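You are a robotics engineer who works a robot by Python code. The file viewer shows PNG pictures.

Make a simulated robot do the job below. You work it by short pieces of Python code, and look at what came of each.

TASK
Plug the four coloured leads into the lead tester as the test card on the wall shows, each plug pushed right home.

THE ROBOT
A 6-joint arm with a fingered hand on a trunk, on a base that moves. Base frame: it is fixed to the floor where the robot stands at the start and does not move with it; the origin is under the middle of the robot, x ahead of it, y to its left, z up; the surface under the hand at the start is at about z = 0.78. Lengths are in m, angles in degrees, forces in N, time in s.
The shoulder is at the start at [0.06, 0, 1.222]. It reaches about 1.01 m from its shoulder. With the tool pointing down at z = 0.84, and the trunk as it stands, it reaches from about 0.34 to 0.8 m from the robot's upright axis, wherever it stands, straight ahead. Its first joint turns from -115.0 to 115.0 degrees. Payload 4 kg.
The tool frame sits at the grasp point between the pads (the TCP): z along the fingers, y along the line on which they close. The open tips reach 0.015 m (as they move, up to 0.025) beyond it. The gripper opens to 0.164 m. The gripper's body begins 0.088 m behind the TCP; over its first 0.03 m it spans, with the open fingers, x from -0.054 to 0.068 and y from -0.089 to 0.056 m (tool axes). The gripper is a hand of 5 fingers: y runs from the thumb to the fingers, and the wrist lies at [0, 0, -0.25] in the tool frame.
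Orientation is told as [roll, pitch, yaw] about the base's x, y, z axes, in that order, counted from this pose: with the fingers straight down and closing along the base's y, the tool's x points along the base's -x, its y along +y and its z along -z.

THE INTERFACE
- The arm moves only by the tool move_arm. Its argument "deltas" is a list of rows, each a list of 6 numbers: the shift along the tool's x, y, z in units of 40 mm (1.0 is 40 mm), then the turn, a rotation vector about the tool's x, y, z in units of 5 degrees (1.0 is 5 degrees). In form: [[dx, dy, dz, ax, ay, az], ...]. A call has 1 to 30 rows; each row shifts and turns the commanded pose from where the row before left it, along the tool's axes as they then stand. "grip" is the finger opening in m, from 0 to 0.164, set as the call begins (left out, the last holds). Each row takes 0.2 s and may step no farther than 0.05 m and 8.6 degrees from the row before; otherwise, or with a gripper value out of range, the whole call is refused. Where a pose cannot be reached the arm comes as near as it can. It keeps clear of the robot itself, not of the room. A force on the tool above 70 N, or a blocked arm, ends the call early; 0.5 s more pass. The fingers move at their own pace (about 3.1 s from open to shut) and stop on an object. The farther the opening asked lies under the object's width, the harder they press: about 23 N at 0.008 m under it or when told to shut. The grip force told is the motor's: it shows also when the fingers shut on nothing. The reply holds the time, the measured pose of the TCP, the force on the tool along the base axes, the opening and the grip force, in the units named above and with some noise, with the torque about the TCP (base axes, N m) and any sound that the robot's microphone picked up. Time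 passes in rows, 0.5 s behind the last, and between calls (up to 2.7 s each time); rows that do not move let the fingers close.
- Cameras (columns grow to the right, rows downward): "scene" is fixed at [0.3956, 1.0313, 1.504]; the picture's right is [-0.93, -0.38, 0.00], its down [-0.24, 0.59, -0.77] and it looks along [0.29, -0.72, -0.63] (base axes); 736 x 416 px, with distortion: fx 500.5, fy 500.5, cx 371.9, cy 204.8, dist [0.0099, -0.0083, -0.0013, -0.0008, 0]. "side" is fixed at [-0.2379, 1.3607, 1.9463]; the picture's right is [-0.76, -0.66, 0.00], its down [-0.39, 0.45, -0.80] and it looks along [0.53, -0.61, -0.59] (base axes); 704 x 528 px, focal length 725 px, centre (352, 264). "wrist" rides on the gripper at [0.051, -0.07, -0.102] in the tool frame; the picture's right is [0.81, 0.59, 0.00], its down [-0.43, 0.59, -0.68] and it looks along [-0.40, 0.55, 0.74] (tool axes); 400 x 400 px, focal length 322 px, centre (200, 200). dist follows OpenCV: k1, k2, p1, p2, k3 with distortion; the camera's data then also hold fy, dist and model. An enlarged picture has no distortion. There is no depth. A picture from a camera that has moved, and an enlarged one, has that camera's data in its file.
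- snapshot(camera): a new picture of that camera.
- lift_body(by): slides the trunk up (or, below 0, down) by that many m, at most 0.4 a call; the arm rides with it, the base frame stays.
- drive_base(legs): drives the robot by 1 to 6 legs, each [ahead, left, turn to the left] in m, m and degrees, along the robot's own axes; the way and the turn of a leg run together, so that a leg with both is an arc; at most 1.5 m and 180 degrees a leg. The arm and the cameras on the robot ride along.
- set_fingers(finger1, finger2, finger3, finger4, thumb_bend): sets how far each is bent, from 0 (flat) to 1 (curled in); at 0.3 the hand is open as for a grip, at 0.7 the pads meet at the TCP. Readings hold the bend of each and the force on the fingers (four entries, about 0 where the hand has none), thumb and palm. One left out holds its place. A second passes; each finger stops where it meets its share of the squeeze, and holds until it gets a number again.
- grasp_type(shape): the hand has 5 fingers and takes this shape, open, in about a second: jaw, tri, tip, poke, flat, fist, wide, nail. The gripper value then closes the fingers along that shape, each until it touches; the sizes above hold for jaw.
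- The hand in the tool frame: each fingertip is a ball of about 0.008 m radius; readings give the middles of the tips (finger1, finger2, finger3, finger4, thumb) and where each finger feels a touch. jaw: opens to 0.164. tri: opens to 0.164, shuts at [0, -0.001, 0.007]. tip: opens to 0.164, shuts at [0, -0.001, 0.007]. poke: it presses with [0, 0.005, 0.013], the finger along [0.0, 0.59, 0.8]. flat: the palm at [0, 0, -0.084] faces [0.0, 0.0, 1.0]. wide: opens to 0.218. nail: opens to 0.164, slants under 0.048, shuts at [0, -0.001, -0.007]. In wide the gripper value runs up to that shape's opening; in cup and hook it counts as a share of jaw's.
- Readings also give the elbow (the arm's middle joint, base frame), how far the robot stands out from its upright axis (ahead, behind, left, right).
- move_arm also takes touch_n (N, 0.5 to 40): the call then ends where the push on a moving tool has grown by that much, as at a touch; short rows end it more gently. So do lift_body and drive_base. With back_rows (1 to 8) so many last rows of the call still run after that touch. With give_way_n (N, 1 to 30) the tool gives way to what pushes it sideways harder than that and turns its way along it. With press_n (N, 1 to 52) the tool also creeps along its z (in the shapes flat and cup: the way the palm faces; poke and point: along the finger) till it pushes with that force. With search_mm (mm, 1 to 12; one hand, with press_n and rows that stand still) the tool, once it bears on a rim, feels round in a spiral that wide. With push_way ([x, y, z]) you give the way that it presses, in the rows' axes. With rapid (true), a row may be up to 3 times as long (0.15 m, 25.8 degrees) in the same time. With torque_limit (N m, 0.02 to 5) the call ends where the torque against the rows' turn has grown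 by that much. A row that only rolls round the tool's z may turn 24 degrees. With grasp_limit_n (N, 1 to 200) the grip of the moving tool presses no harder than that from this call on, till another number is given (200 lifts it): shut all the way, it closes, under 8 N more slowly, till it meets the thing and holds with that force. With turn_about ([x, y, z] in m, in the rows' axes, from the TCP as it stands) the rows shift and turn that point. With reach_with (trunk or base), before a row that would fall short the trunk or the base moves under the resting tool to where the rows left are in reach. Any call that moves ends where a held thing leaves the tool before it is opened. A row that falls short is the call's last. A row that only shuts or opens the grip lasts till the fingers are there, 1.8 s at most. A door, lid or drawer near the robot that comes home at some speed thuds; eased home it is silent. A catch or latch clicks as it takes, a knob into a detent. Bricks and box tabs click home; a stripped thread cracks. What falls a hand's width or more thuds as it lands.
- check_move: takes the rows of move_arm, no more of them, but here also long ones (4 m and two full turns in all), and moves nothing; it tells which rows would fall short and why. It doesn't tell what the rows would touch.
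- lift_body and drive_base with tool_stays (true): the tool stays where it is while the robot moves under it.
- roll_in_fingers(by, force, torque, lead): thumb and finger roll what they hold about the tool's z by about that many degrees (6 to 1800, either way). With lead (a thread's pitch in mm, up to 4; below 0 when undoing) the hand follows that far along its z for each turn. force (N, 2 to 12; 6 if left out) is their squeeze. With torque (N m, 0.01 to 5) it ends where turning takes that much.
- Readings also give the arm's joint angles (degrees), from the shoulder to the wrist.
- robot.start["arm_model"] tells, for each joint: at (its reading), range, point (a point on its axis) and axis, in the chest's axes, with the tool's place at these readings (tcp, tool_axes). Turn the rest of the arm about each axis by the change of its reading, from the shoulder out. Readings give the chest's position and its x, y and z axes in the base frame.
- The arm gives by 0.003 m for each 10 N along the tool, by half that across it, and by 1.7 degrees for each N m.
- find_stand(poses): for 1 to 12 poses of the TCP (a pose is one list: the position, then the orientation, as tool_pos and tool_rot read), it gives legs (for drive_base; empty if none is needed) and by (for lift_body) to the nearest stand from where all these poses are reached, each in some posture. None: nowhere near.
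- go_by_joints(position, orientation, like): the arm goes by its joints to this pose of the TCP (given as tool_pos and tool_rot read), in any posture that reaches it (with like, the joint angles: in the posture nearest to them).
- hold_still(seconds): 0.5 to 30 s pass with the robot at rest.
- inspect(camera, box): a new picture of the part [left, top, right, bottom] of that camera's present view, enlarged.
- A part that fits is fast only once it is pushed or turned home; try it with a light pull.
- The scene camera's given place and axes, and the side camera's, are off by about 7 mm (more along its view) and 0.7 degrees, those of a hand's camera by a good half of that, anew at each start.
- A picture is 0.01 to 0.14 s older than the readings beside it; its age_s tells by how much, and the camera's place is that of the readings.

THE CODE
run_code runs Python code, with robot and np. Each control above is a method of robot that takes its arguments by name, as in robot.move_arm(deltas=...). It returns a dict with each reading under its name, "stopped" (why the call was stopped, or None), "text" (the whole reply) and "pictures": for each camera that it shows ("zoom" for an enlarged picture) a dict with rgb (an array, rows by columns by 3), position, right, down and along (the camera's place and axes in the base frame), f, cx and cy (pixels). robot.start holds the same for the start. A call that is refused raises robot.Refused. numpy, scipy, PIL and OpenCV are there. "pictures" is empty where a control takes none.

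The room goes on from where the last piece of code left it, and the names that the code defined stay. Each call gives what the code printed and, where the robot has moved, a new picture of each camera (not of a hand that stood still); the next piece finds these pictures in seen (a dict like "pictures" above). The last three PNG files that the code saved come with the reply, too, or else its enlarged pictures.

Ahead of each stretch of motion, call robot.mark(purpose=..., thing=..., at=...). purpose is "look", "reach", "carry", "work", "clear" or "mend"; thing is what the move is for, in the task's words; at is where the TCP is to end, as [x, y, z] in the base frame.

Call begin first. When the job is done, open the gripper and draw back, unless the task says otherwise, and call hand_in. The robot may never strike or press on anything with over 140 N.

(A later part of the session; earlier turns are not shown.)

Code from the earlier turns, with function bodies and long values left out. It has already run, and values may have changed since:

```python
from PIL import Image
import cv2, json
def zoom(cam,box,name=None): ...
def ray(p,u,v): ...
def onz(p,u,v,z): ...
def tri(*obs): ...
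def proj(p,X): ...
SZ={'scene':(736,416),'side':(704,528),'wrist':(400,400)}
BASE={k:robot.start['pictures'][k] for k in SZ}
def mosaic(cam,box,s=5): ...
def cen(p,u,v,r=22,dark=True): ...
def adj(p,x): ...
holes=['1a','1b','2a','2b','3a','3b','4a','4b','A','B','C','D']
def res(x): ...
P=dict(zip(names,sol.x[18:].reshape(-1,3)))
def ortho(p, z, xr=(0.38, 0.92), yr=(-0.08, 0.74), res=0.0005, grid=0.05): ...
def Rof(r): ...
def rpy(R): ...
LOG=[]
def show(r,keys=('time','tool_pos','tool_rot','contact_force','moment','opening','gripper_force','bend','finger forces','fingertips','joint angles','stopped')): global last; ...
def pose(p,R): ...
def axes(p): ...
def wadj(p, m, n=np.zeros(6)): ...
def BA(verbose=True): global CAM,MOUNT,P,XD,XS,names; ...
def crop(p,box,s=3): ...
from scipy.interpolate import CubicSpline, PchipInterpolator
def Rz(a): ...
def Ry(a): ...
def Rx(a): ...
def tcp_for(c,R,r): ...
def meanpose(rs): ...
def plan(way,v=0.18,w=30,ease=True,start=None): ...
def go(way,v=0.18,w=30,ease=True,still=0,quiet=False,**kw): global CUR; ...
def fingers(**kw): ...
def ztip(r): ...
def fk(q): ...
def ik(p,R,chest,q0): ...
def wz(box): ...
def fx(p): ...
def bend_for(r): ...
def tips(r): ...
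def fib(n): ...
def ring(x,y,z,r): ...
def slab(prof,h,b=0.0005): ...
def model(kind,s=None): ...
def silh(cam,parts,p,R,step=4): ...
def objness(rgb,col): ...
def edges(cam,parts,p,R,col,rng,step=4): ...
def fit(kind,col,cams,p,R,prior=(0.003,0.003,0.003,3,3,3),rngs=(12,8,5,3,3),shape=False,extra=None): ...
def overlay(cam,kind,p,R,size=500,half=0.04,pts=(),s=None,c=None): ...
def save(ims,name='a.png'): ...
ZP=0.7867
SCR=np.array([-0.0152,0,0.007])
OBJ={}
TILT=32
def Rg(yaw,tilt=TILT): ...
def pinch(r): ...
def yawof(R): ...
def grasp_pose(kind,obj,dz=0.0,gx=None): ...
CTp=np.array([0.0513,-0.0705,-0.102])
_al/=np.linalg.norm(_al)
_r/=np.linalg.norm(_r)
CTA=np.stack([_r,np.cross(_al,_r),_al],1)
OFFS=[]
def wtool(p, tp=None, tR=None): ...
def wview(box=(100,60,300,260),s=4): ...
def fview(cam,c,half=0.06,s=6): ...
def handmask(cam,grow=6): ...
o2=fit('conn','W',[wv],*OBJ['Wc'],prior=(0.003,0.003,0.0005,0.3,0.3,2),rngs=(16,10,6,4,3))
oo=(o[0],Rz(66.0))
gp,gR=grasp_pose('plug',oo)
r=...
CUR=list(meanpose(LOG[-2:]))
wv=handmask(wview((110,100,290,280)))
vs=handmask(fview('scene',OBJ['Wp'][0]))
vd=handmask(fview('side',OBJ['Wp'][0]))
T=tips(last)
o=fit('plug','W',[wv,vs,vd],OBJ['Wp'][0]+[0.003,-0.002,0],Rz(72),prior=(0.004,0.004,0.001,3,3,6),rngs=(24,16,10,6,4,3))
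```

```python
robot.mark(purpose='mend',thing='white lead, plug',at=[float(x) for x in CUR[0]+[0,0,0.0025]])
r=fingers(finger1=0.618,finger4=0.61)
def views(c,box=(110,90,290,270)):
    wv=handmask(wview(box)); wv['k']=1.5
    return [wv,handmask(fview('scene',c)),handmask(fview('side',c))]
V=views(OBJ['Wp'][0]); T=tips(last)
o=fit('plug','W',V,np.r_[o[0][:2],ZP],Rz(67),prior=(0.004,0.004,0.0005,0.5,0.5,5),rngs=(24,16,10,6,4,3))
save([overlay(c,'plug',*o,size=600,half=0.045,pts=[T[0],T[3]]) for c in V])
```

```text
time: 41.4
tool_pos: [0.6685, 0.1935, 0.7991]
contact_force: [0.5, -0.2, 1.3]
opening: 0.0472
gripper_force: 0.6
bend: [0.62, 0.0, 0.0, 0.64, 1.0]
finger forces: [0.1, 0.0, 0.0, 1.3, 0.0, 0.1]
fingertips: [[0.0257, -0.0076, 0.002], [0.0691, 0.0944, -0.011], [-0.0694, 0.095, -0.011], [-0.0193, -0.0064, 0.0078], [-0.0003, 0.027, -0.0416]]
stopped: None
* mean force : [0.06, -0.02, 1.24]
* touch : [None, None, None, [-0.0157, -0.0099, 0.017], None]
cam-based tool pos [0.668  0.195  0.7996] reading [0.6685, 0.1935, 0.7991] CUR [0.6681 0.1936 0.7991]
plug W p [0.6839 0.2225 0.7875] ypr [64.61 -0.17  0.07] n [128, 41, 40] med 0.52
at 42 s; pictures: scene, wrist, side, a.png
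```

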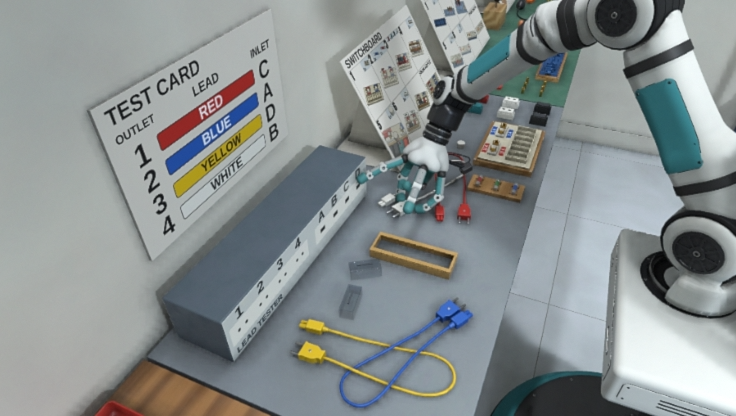

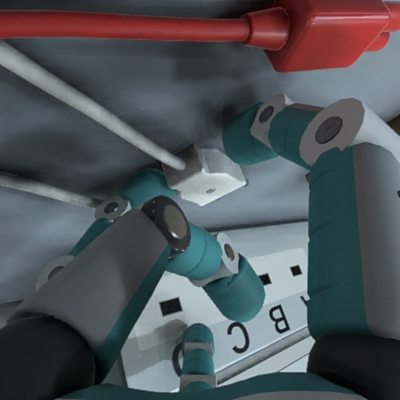

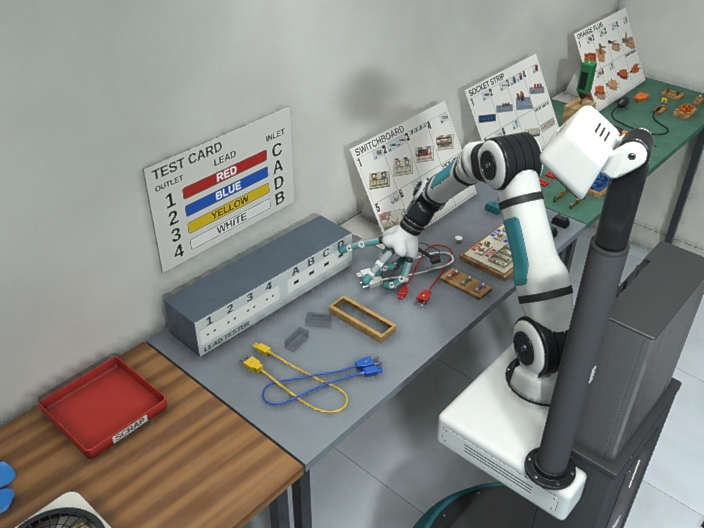

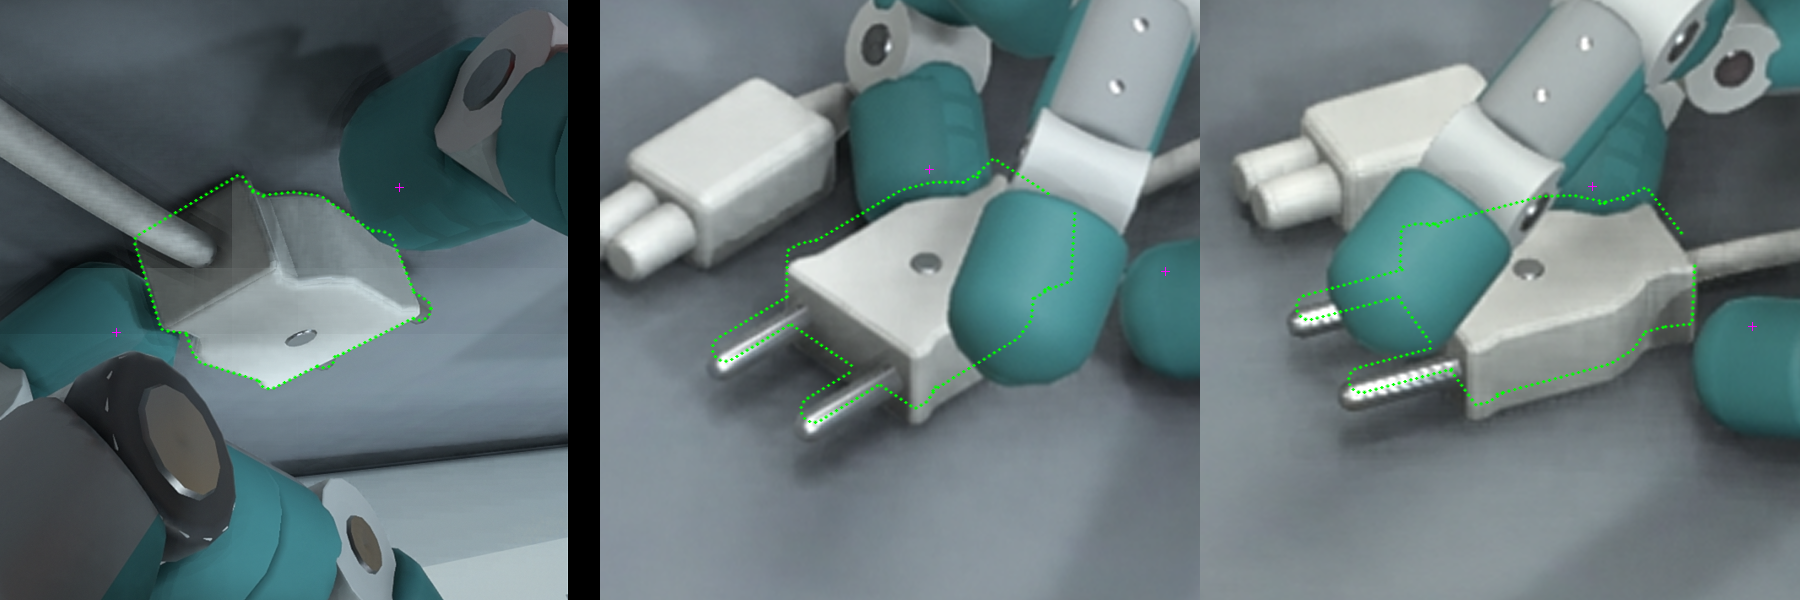

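```python
ow=fit('plug','W',V[:1],*o,prior=(0.004,0.004,0.002,0.5,0.5,5),rngs=(6,4,3))
of=fit('plug','W',V[1:],o[0]+[0,0.002,-0.0008],o[1],prior=(0.004,0.004,0.0002,0.3,0.3,5),rngs=(8,6,4,3))
print('true tool',CUR[0]+of[0]-ow[0],'commanded',gp)
save([overlay(V[0],'plug',*ow,size=500)]+[overlay(c,'plug',*of,size=500) for c in V[1:]])
for l in LOG[-6:]: print(l['time'],l['tool_pos'],l['joint angles'],l['chest position'],l['robot x, y, heading'], (np.array(l['chest axes']).T@fk(l['joint angles'])[0]+l['chest position']))
```

```text
plug W p [0.6837 0.2222 0.7877] ypr [64.35 -0.24  0.18] n [127] med 0.26
plug W p [0.6824 0.2242 0.7867] ypr [63.45 -0.19  0.07] n [68, 54] med 0.7
true tool [0.6669 0.1956 0.7981] commanded [0.6669 0.1964 0.7983]
33.3 [0.6145, 0.0407, 0.8844] [40.3, 22.9, 0.0, 99.4, 25.0, 57.6, -122.7] [0.0808, 0.3283, 0.9921] [0.0812, 0.3289, -0.2] [0.6134 0.0396 0.8853]
36.0 [0.6586, 0.1893, 0.8391] [29.1, 27.8, 0.0, 102.9, 38.3, 58.5, -118.2] [0.0798, 0.3281, 0.9927] [0.0812, 0.3289, -0.2] [0.6575 0.187  0.8404]
37.9 [0.6683, 0.1938, 0.7988] [28.1, 32.4, 0.0, 102.4, 40.2, 55.0, -120.5] [0.0799, 0.3281, 0.9927] [0.0812, 0.3289, -0.2] [0.6661 0.1929 0.8003]
39.2 [0.6681, 0.1936, 0.7992] [28.1, 32.3, 0.0, 102.4, 40.2, 55.0, -120.5] [0.0798, 0.3281, 0.9927] [0.0811, 0.3289, -0.2] [0.6663 0.1927 0.8013]
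40.2 [0.6681, 0.1936, 0.799] [28.1, 32.3, 0.0, 102.4, 40.2, 55.0, -120.5] [0.0798, 0.328, 0.9927] [0.0812, 0.3289, -0.2] [0.6663 0.1926 0.8013]
41.4 [0.6685, 0.1935, 0.7991] [28.1, 32.3, 0.0, 102.4, 40.2, 55.0, -120.5] [0.0799, 0.3281, 0.9927] [0.0812, 0.3289, -0.2] [0.6663 0.1927 0.8012]
at 42 s; pictures: a.png
```

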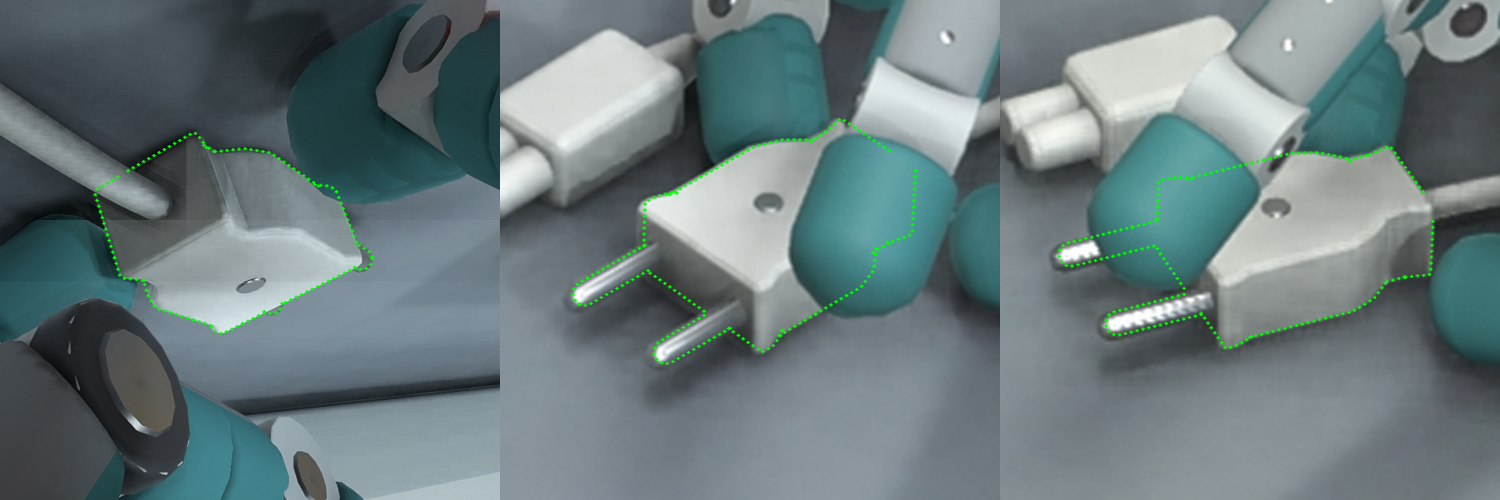

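```python
CUR[0]=CUR[0]+of[0]-ow[0]
OBJ['Wp']=(of[0],Rz(64))
neck=OBJ['Wp'][0]+OBJ['Wp'][1]@[-0.0315,0,0]
print('neck in tool',CUR[1].T@(neck-CUR[0]), pinch(0.016))
ZG=0.7915
c=neck+Rz(65.5)@[0,0.001,0]; c[2]=ZG
gR=CUR[1]; gp=tcp_for(c,gR,0.016); print(gp-CUR[0], gp+gR@np.array(last['fingertips'][2]))
r=go([(gp,gR)],v=0.02,ease=False,quiet=True)
print(r['fingertips'])
r=fingers(finger1=0.695,finger4=0.695)
```

```text
neck in tool [-0.0014 -0.0052  0.0102] [ 0.     -0.0049  0.007 ]
[0.001  0.0012 0.002 ] [0.7617 0.2363 0.86  ]
time: 42.4
tool_pos: [0.6705, 0.1954, 0.8018]
tool_rot: [32.1, -0.1, -24.3]
contact_force: [-0.1, -0.3, -0.5]
moment: [0.0, 0.0, 0.01]
bend: [0.61, 0.0, 0.0, 0.61, 1.0]
finger forces: [0.0, 0.0, 0.1, 0.1, 0.0, 0.0]
joint angles: [27.9, 32.2, 0.0, 102.3, 40.1, 55.1, -120.2]
stopped: None
* joints allow a turn about the tool's z of : [290.0, -50.0]
rows 1 err mm [ 2.6 -1.4  1.7] deg [-0. -0.  0.]
[[0.0274, -0.0073, 0.0047], [0.0691, 0.0944, -0.011], [-0.0694, 0.095, -0.011], [-0.0245, -0.0075, 0.0061], [0.0005, 0.0283, -0.0397]]
time: 43.7
tool_pos: [0.6699, 0.1955, 0.8021]
contact_force: [-0.7, -1.3, 3.2]
opening: 0.0476
gripper_force: 4.5
bend: [0.65, 0.0, 0.0, 0.65, 1.0]
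finger forces: [4.7, 0.0, 0.0, 4.0, 0.0, 0.0]
fingertips: [[0.0159, -0.0049, 0.0093], [0.0691, 0.0944, -0.011], [-0.0694, 0.095, -0.011], [-0.0147, -0.004, 0.0091], [-0.0005, 0.028, -0.0418]]
stopped: None
* mean force : [-0.35, -0.34, 0.7]
* touch : [[0.0095, -0.0022, 0.0104], None, None, [-0.0094, -0.0016, 0.0112], None]
at 44 s; pictures: scene, wrist, side
```

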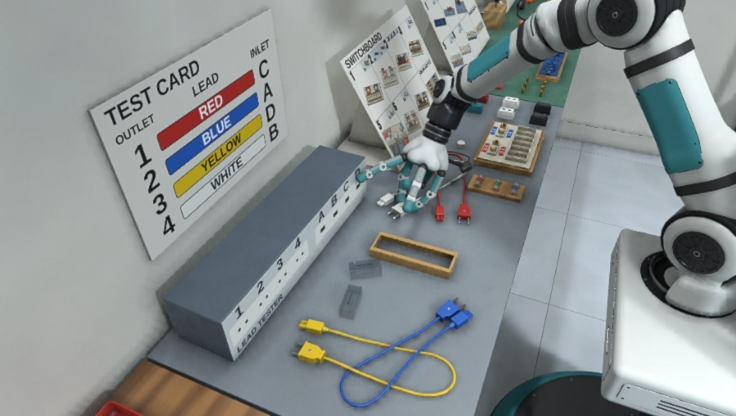

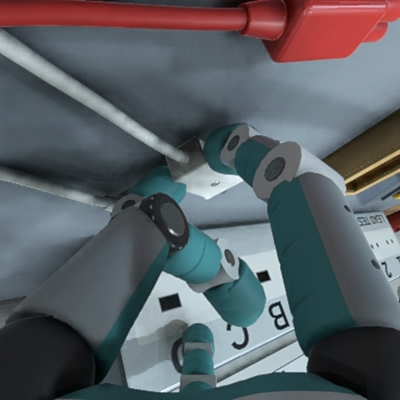

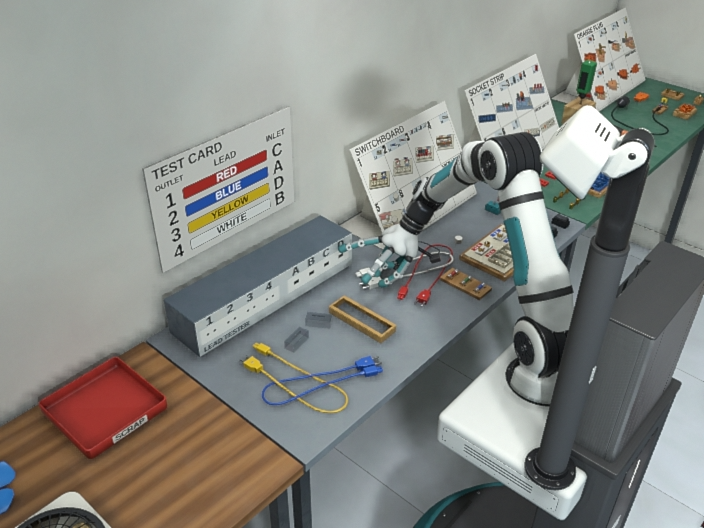

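```python
CUR=[gp.copy(),gR]
hs=np.array([P[k] for k in holes]); dv=np.linalg.svd(hs-hs.mean(0))[2][0]; dv*=np.sign(dv[1]); YAW=float(np.degrees(np.arctan2(-dv[0],dv[1]))); RS=Rz(YAW); NX=RS[:,0]
SOCK={k:(P[k+'a']+P[k+'b'])/2 for k in '1234'}; SOCK.update({k:P[k] for k in 'ABCD'}); print(YAW,SOCK)
def gpose(c,yaw,r=0.016,tilt=TILT):
    R=Rg(yaw,tilt); return (tcp_for(c,R,r),R)
def mk(purpose,thing,p): robot.mark(purpose=purpose,thing=thing,at=[float(x) for x in p])
mk('carry','white lead, plug to outlet 4',gpose(SOCK['4']-NX*0.06,YAW)[0])
r=go([gpose([0.667,0.204,0.812],65.5),gpose([0.672,0.245,0.85],55),gpose([0.682,0.30,0.885],38)],v=0.08)
print(r['fingertips'])
```

```text
-3.120843524586909 {'1': array([0.7955, 0.6435, 0.8337]), '2': array([0.7922, 0.5856, 0.8338]), '3': array([0.7891, 0.5276, 0.8338]), '4': array([0.7859, 0.4698, 0.8338]), 'A': array([0.7813, 0.3838, 0.8338]), 'B': array([0.7784, 0.3319, 0.8338]), 'C': array([0.7756, 0.2799, 0.8338]), 'D': array([0.7728, 0.228 , 0.8338])}
check: every row is in reach
fingertips at the last pose, as now bent (base frame): [[0.674, 0.313, 0.885], [0.7, 0.4, 0.955], [0.785, 0.292, 0.954], [0.694, 0.289, 0.885], [0.685, 0.301, 0.945]]
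time: 46.4
tool_pos: [0.6826, 0.3013, 0.8952]
tool_rot: [31.8, 0.3, -51.8]
contact_force: [0.1, 0.4, -0.1]
moment: [0.0, 0.03, 0.01]
bend: [0.64, 0.0, 0.0, 0.65, 1.0]
finger forces: [4.2, 0.0, 0.0, 4.1, 0.0, 0.1]
joint angles: [13.9, 12.1, 0.0, 116.4, 42.0, 38.8, -82.7]
stopped: None
* touch : [[0.0102, -0.0051, 0.0114], None, None, [-0.008, -0.0032, 0.0102], None]
* joints allow a turn about the tool's z of : [250.0, -90.0]
rows 11 err mm [0.2 1.  1.6] deg [0.11 0.34 0.2 ]
[[0.0146, -0.0071, 0.0101], [0.0691, 0.0944, -0.011], [-0.0694, 0.095, -0.011], [-0.0136, -0.0033, 0.0092], [0.0009, 0.0274, -0.0396]]
at 46 s; pictures: scene, wrist, side
```

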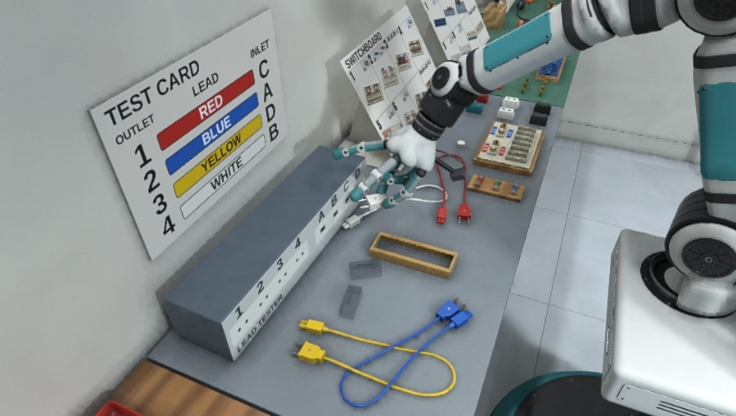

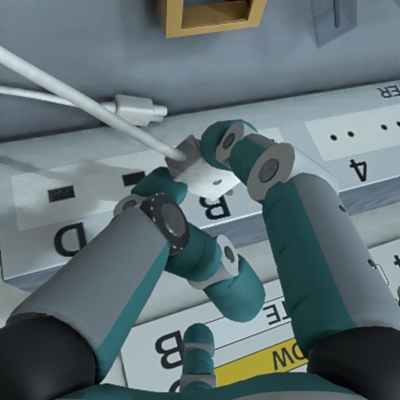

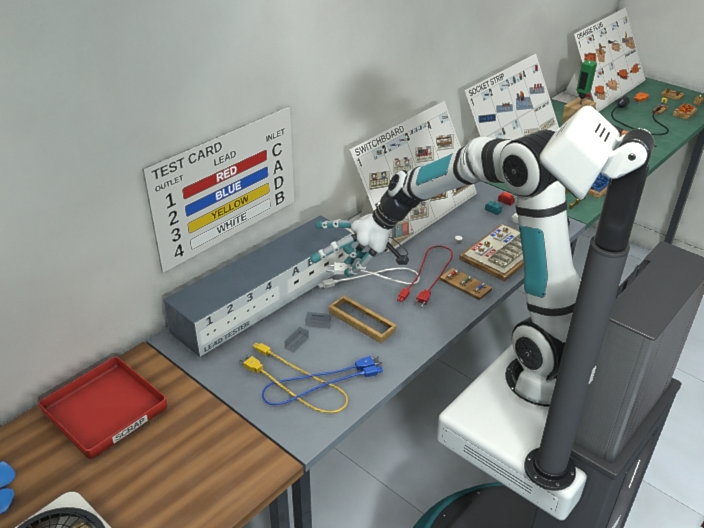

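```python
def over(box_s=(270,130,500,300),box_d=(280,225,480,360)):
    a=fx(mosaic('scene',list(box_s),4)); b=fx(mosaic('side',list(box_d),4))
    Image.fromarray(a['rgb']).save('a.png');Image.fromarray(b['rgb']).save('b.png'); return a,b
vs,vd=over()
```

```text
at 46 s; pictures: a.png, b.png
```

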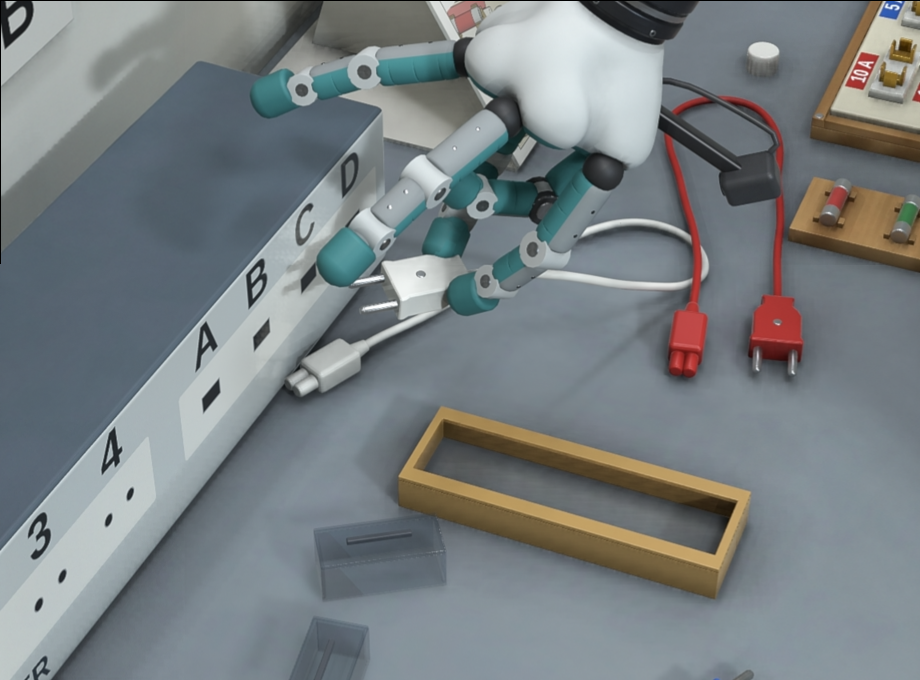

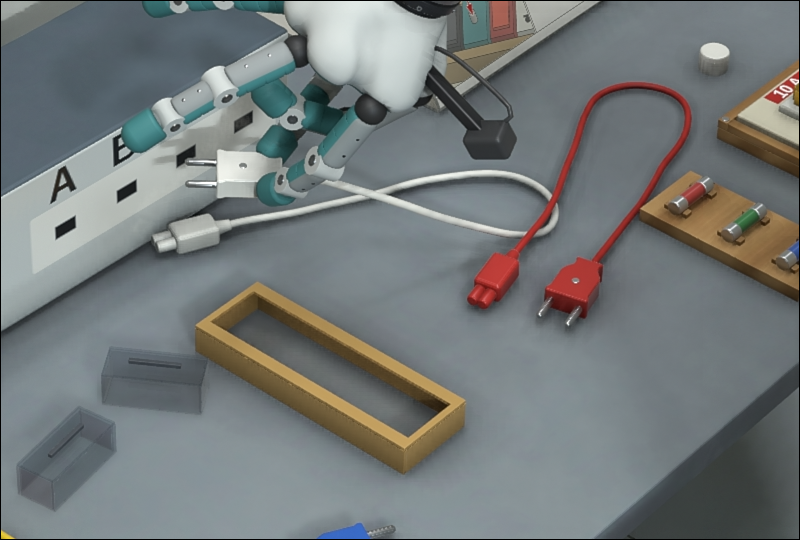

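```python
import importlib, shutil, os
print([m for m in ('numba','jax','torch','matplotlib','skimage','cython') if importlib.util.find_spec(m)], shutil.which('gcc'), shutil.which('cc'), os.cpu_count())
wf=wview((0,0,400,300),3)
Image.fromarray(wf['rgb']).save('a.png')
vs=handmask(fx(mosaic('scene',[330,170,460,240],6))); vd=handmask(fx(mosaic('side',[310,255,430,320],6)))
g=onz(vs,*( (np.array([312,375])/4+[270,130]-[330,170])*6 ),ZP)
oc=fit('conn','W',[vs,vd,wf],g,Rz(60),prior=(0.005,0.005,0.0005,1,1,8),rngs=(16,10,6,4,3))
INH={'plug':(np.array([0,0,0.]),None)}
Gp=CUR[0]+CUR[1]@pinch(0.016)
op=fit('plug','W',[vs,vd,handmask(wf)],Gp+Rz(36)@[0.0315,0,-0.005],Rz(36),prior=(0.004,0.004,0.004,5,5,5),rngs=(16,10,6,4,3))
save([overlay(c,'conn',*oc) for c in (vs,vd,wf)],'b.png');save([overlay(c,'plug',*op) for c in (vs,vd,wf)],'c.png')
```

```text
[] None None 2
cam-based tool pos [0.684  0.3007 0.8952] reading [0.6826, 0.3013, 0.8952] CUR [0.6825 0.3008 0.8944]
conn W p [0.7651 0.3055 0.7867] ypr [64.23  0.22 -0.03] n [85, 71, 42] med 0.37
plug W p [0.7093 0.3228 0.8796] ypr [43.73 -2.06  5.26] n [63, 66, 43] med 0.97
at 46 s; pictures: a.png, b.png, c.png
```

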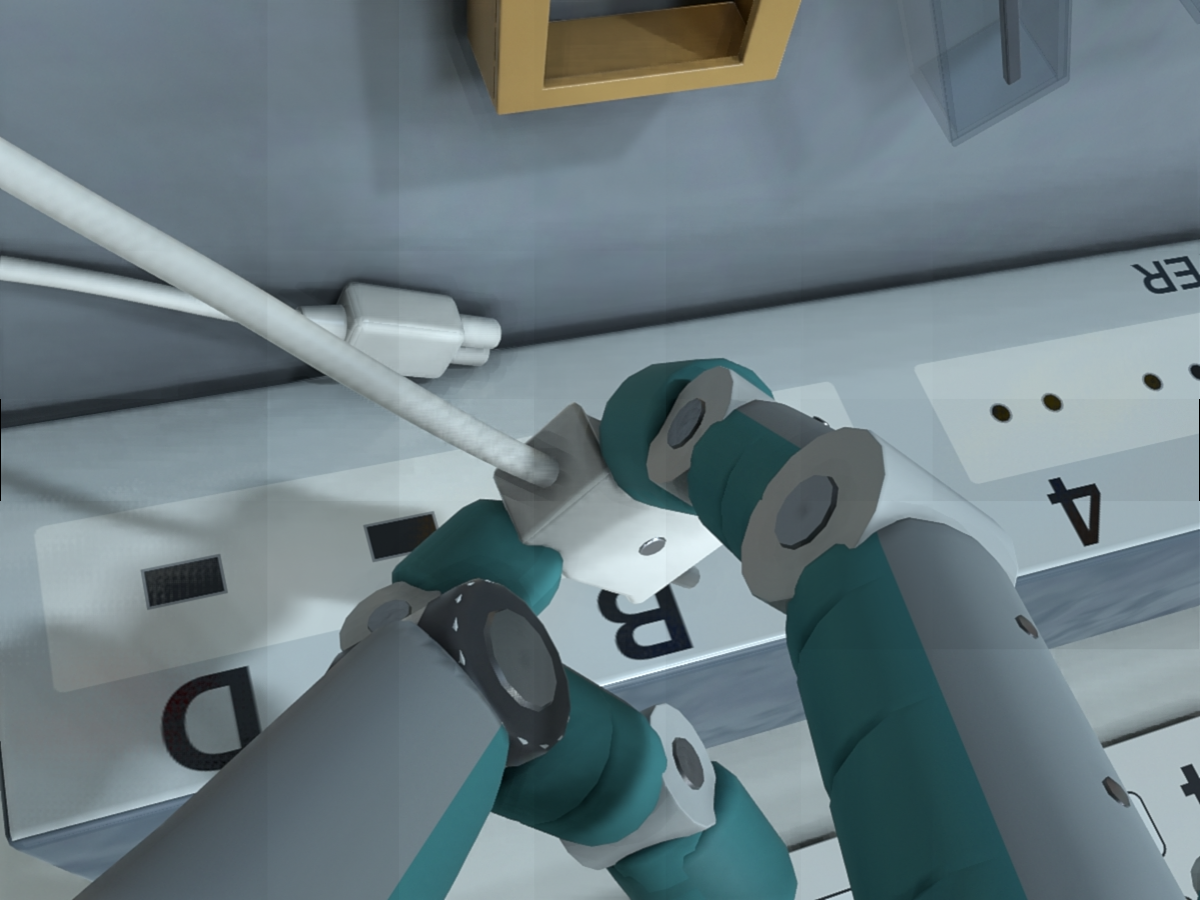

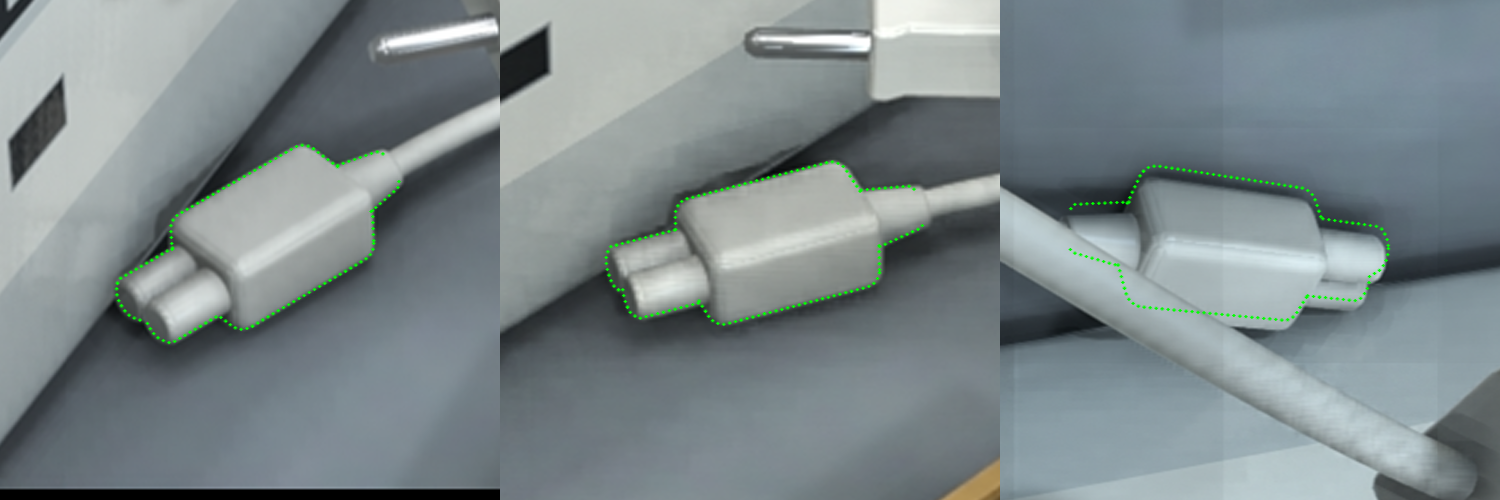

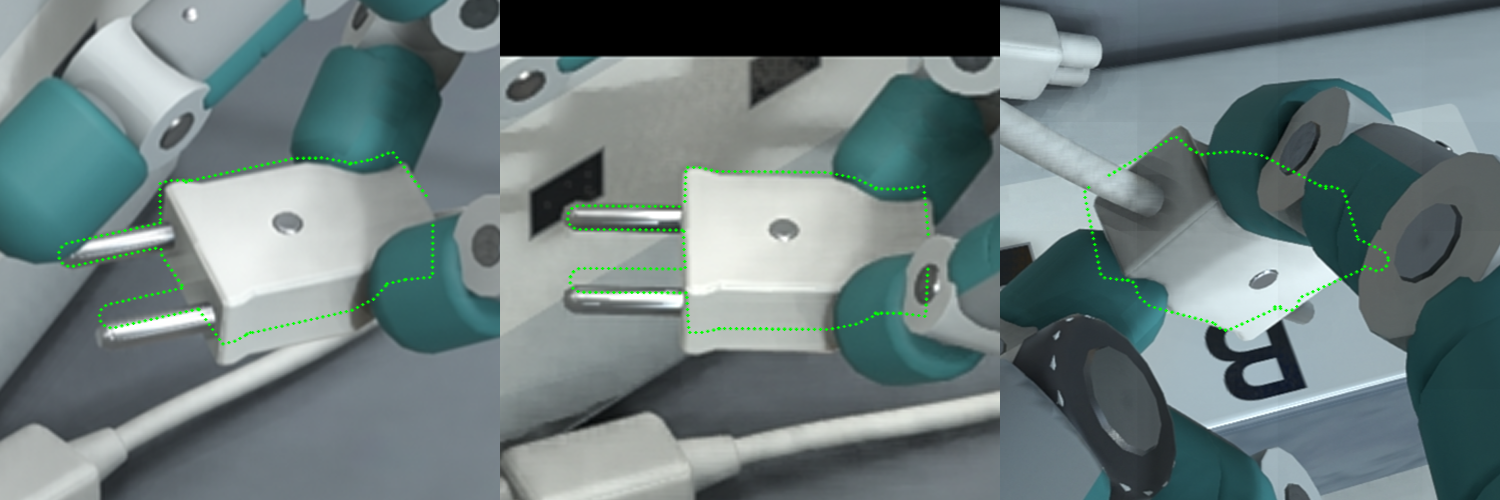

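```python
vs,vd=over((335,160,465,235),(310,250,435,310)) if False else (fx(mosaic('scene',[335,160,465,235],6)),fx(mosaic('side',[310,245,440,315],6)))
def big(p,s,name): Image.fromarray(p['rgb']).resize((p['rgb'].shape[1]*s,p['rgb'].shape[0]*s),Image.BICUBIC).save(name)
big(vs,2,'a.png');big(vd,2,'b.png')
```

```text
at 46 s; pictures: a.png, b.png
```

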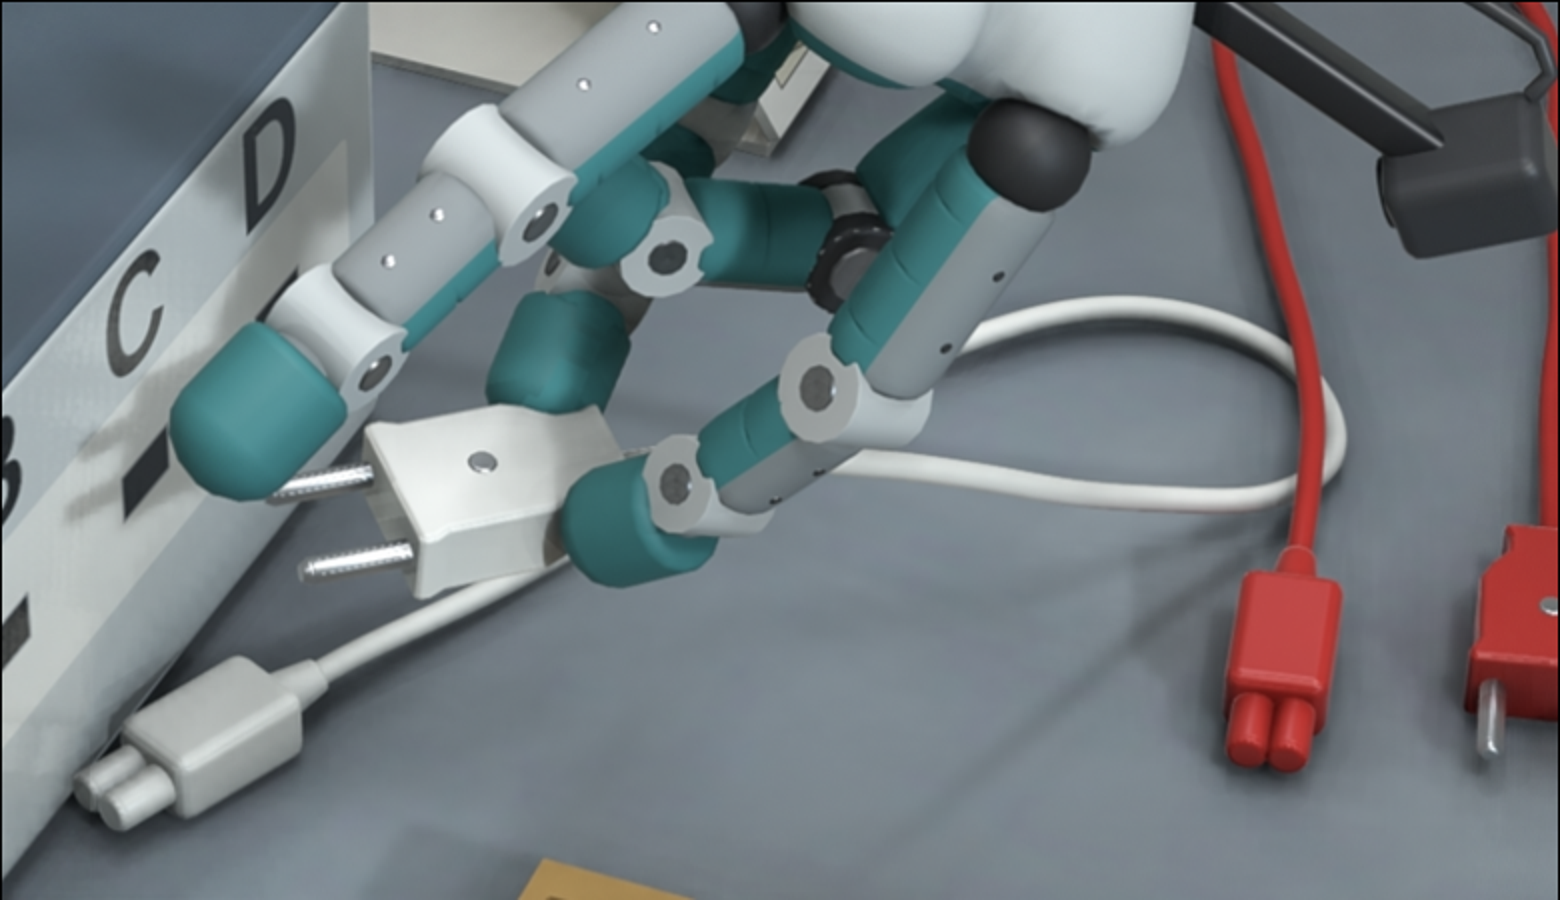

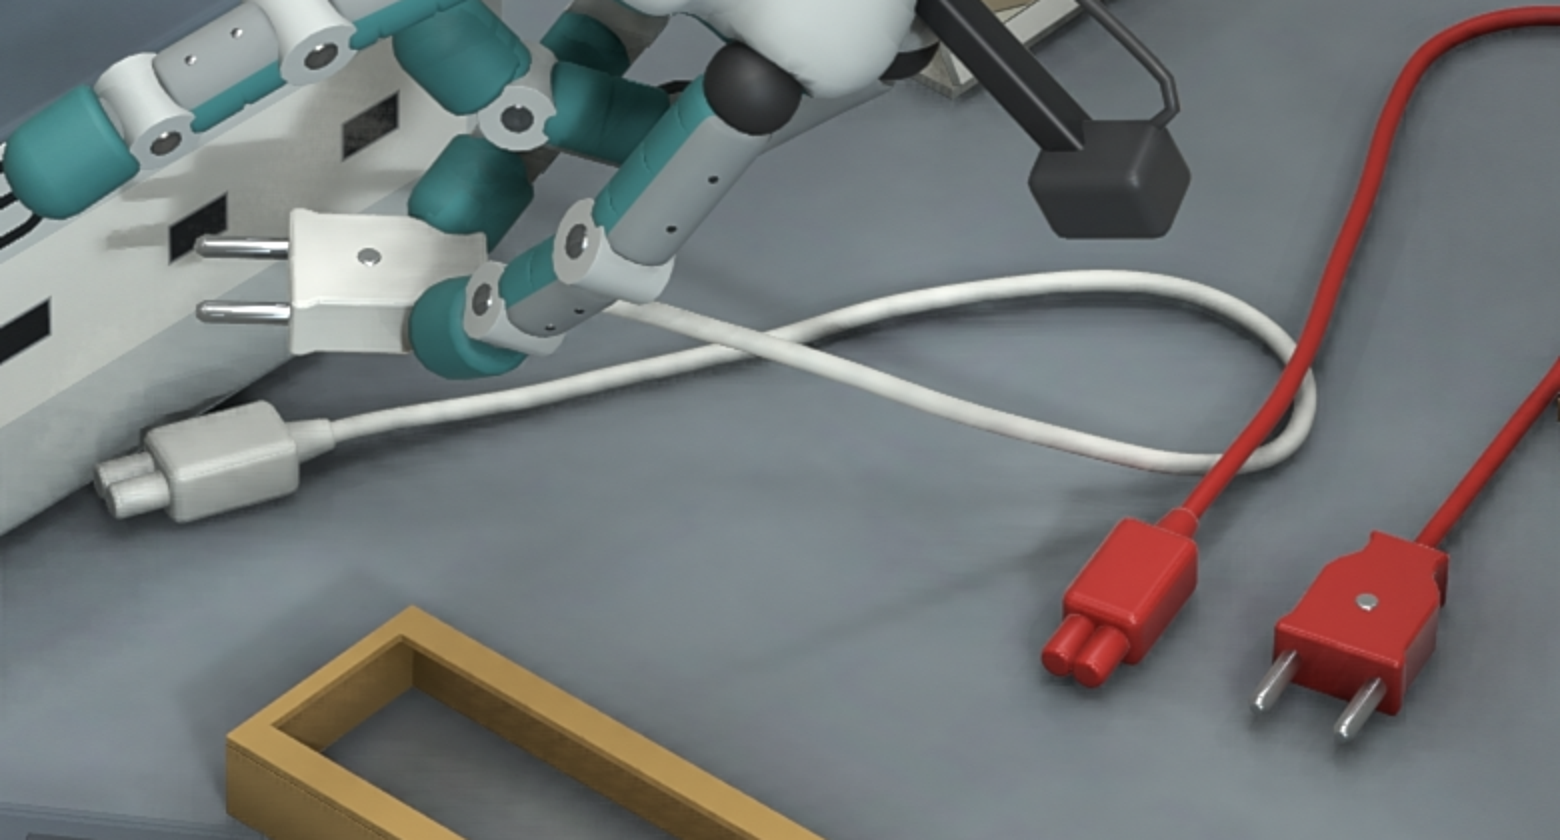

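```python
def dense(pts,n=300):
    pts=np.array(pts,float); s=np.r_[0,np.cumsum(np.linalg.norm(np.diff(pts,axis=0),axis=1))]
    return CubicSpline(s,pts)(np.linspace(0,s[-1],n))
def match(ca,pa,cb,curve):
    out=[]
    for u in pa:
        o,d=ray(ca,*u); ts=(np.arange(0.775,0.93,0.0002)-o[2])/d[2]; X=o+ts[:,None]*d
        D=np.linalg.norm(proj(cb,X)[:,None]-curve[None],axis=2).min(1); i=D.argmin(); out.append(np.r_[X[i],D[i]])
    return np.array(out)
cS=dense(np.array([(860,462),(930,468),(1000,481),(1100,493),(1200,499),(1270,493),(1320,470),(1336,430)])/2)
print(match(vd,np.array([(650,315),(750,343),(850,374),(950,408),(1050,434),(1150,458),(1220,464),(1280,450)])/2,vs,cS))
cS=dense(np.array([(1300,365),(1260,340),(1200,316),(1130,306),(1060,313),(980,334)])/2)
print(match(vd,np.array([(1270,330),(1200,295),(1120,280),(1030,285),(950,297)])/2,vs,cS))
print([onz(vd,u/2,v/2,0.783) for u,v in [(335,430),(450,408),(560,390),(700,360),(820,326),(950,297)]])
ex=[(vs,SCR,np.array([482,462])/2,3),(vd,SCR,np.array([369,257])/2,3),(vs,[0.017,0.0095,0],np.array([309,570])/2,3),(vd,[0.017,0.0095,0],np.array([207,313])/2,3),(vd,[0.017,-0.0095,0],np.array([207,246])/2,3)]
op=fit('plug','W',[handmask(vs),handmask(vd)],*op,prior=(0.01,0.01,0.01,10,10,10),rngs=(8,6,4,3),extra=ex)
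save([overlay(c,'plug',*op) for c in (vs,vd,wf)],'c.png')
print(op[0]+op[1]@[-0.0315,0,0],CUR[0]+CUR[1]@pinch(0.016))
```

```text
[[0.6351 0.2987 0.8928 1.6235]
 [0.6356 0.2659 0.8666 0.1303]
 [0.6347 0.2333 0.8402 0.0401]
 [0.6201 0.2178 0.8298 0.0292]
 [0.6194 0.1829 0.8028 0.0351]
 [0.6067 0.1637 0.7916 0.0396]
 [0.5988 0.1487 0.7852 0.1376]
 [0.5952 0.1315 0.7808 0.1944]]
[[0.6229 0.0984 0.7804 0.0624]
 [0.6367 0.1063 0.7876 0.0017]
 [0.6268 0.1506 0.8218 0.0398]
 [0.5923 0.2301 0.883  0.1255]
 [0.5691 0.2876 0.9244 0.0424]]
[array([0.7507, 0.2642, 0.783 ]), array([0.7372, 0.2419, 0.783 ]), array([0.7235, 0.2212, 0.783 ]), array([0.7076, 0.1928, 0.783 ]), array([0.6958, 0.1659, 0.783 ]), array([0.681 , 0.1386, 0.783 ])]
plug W p [0.7085 0.3242 0.8786] ypr [41.6  -1.47 -6.83] n [85, 92] med 0.85
[0.685  0.3032 0.8778] [0.6821 0.3005 0.8858]
at 46 s; pictures: c.png
```

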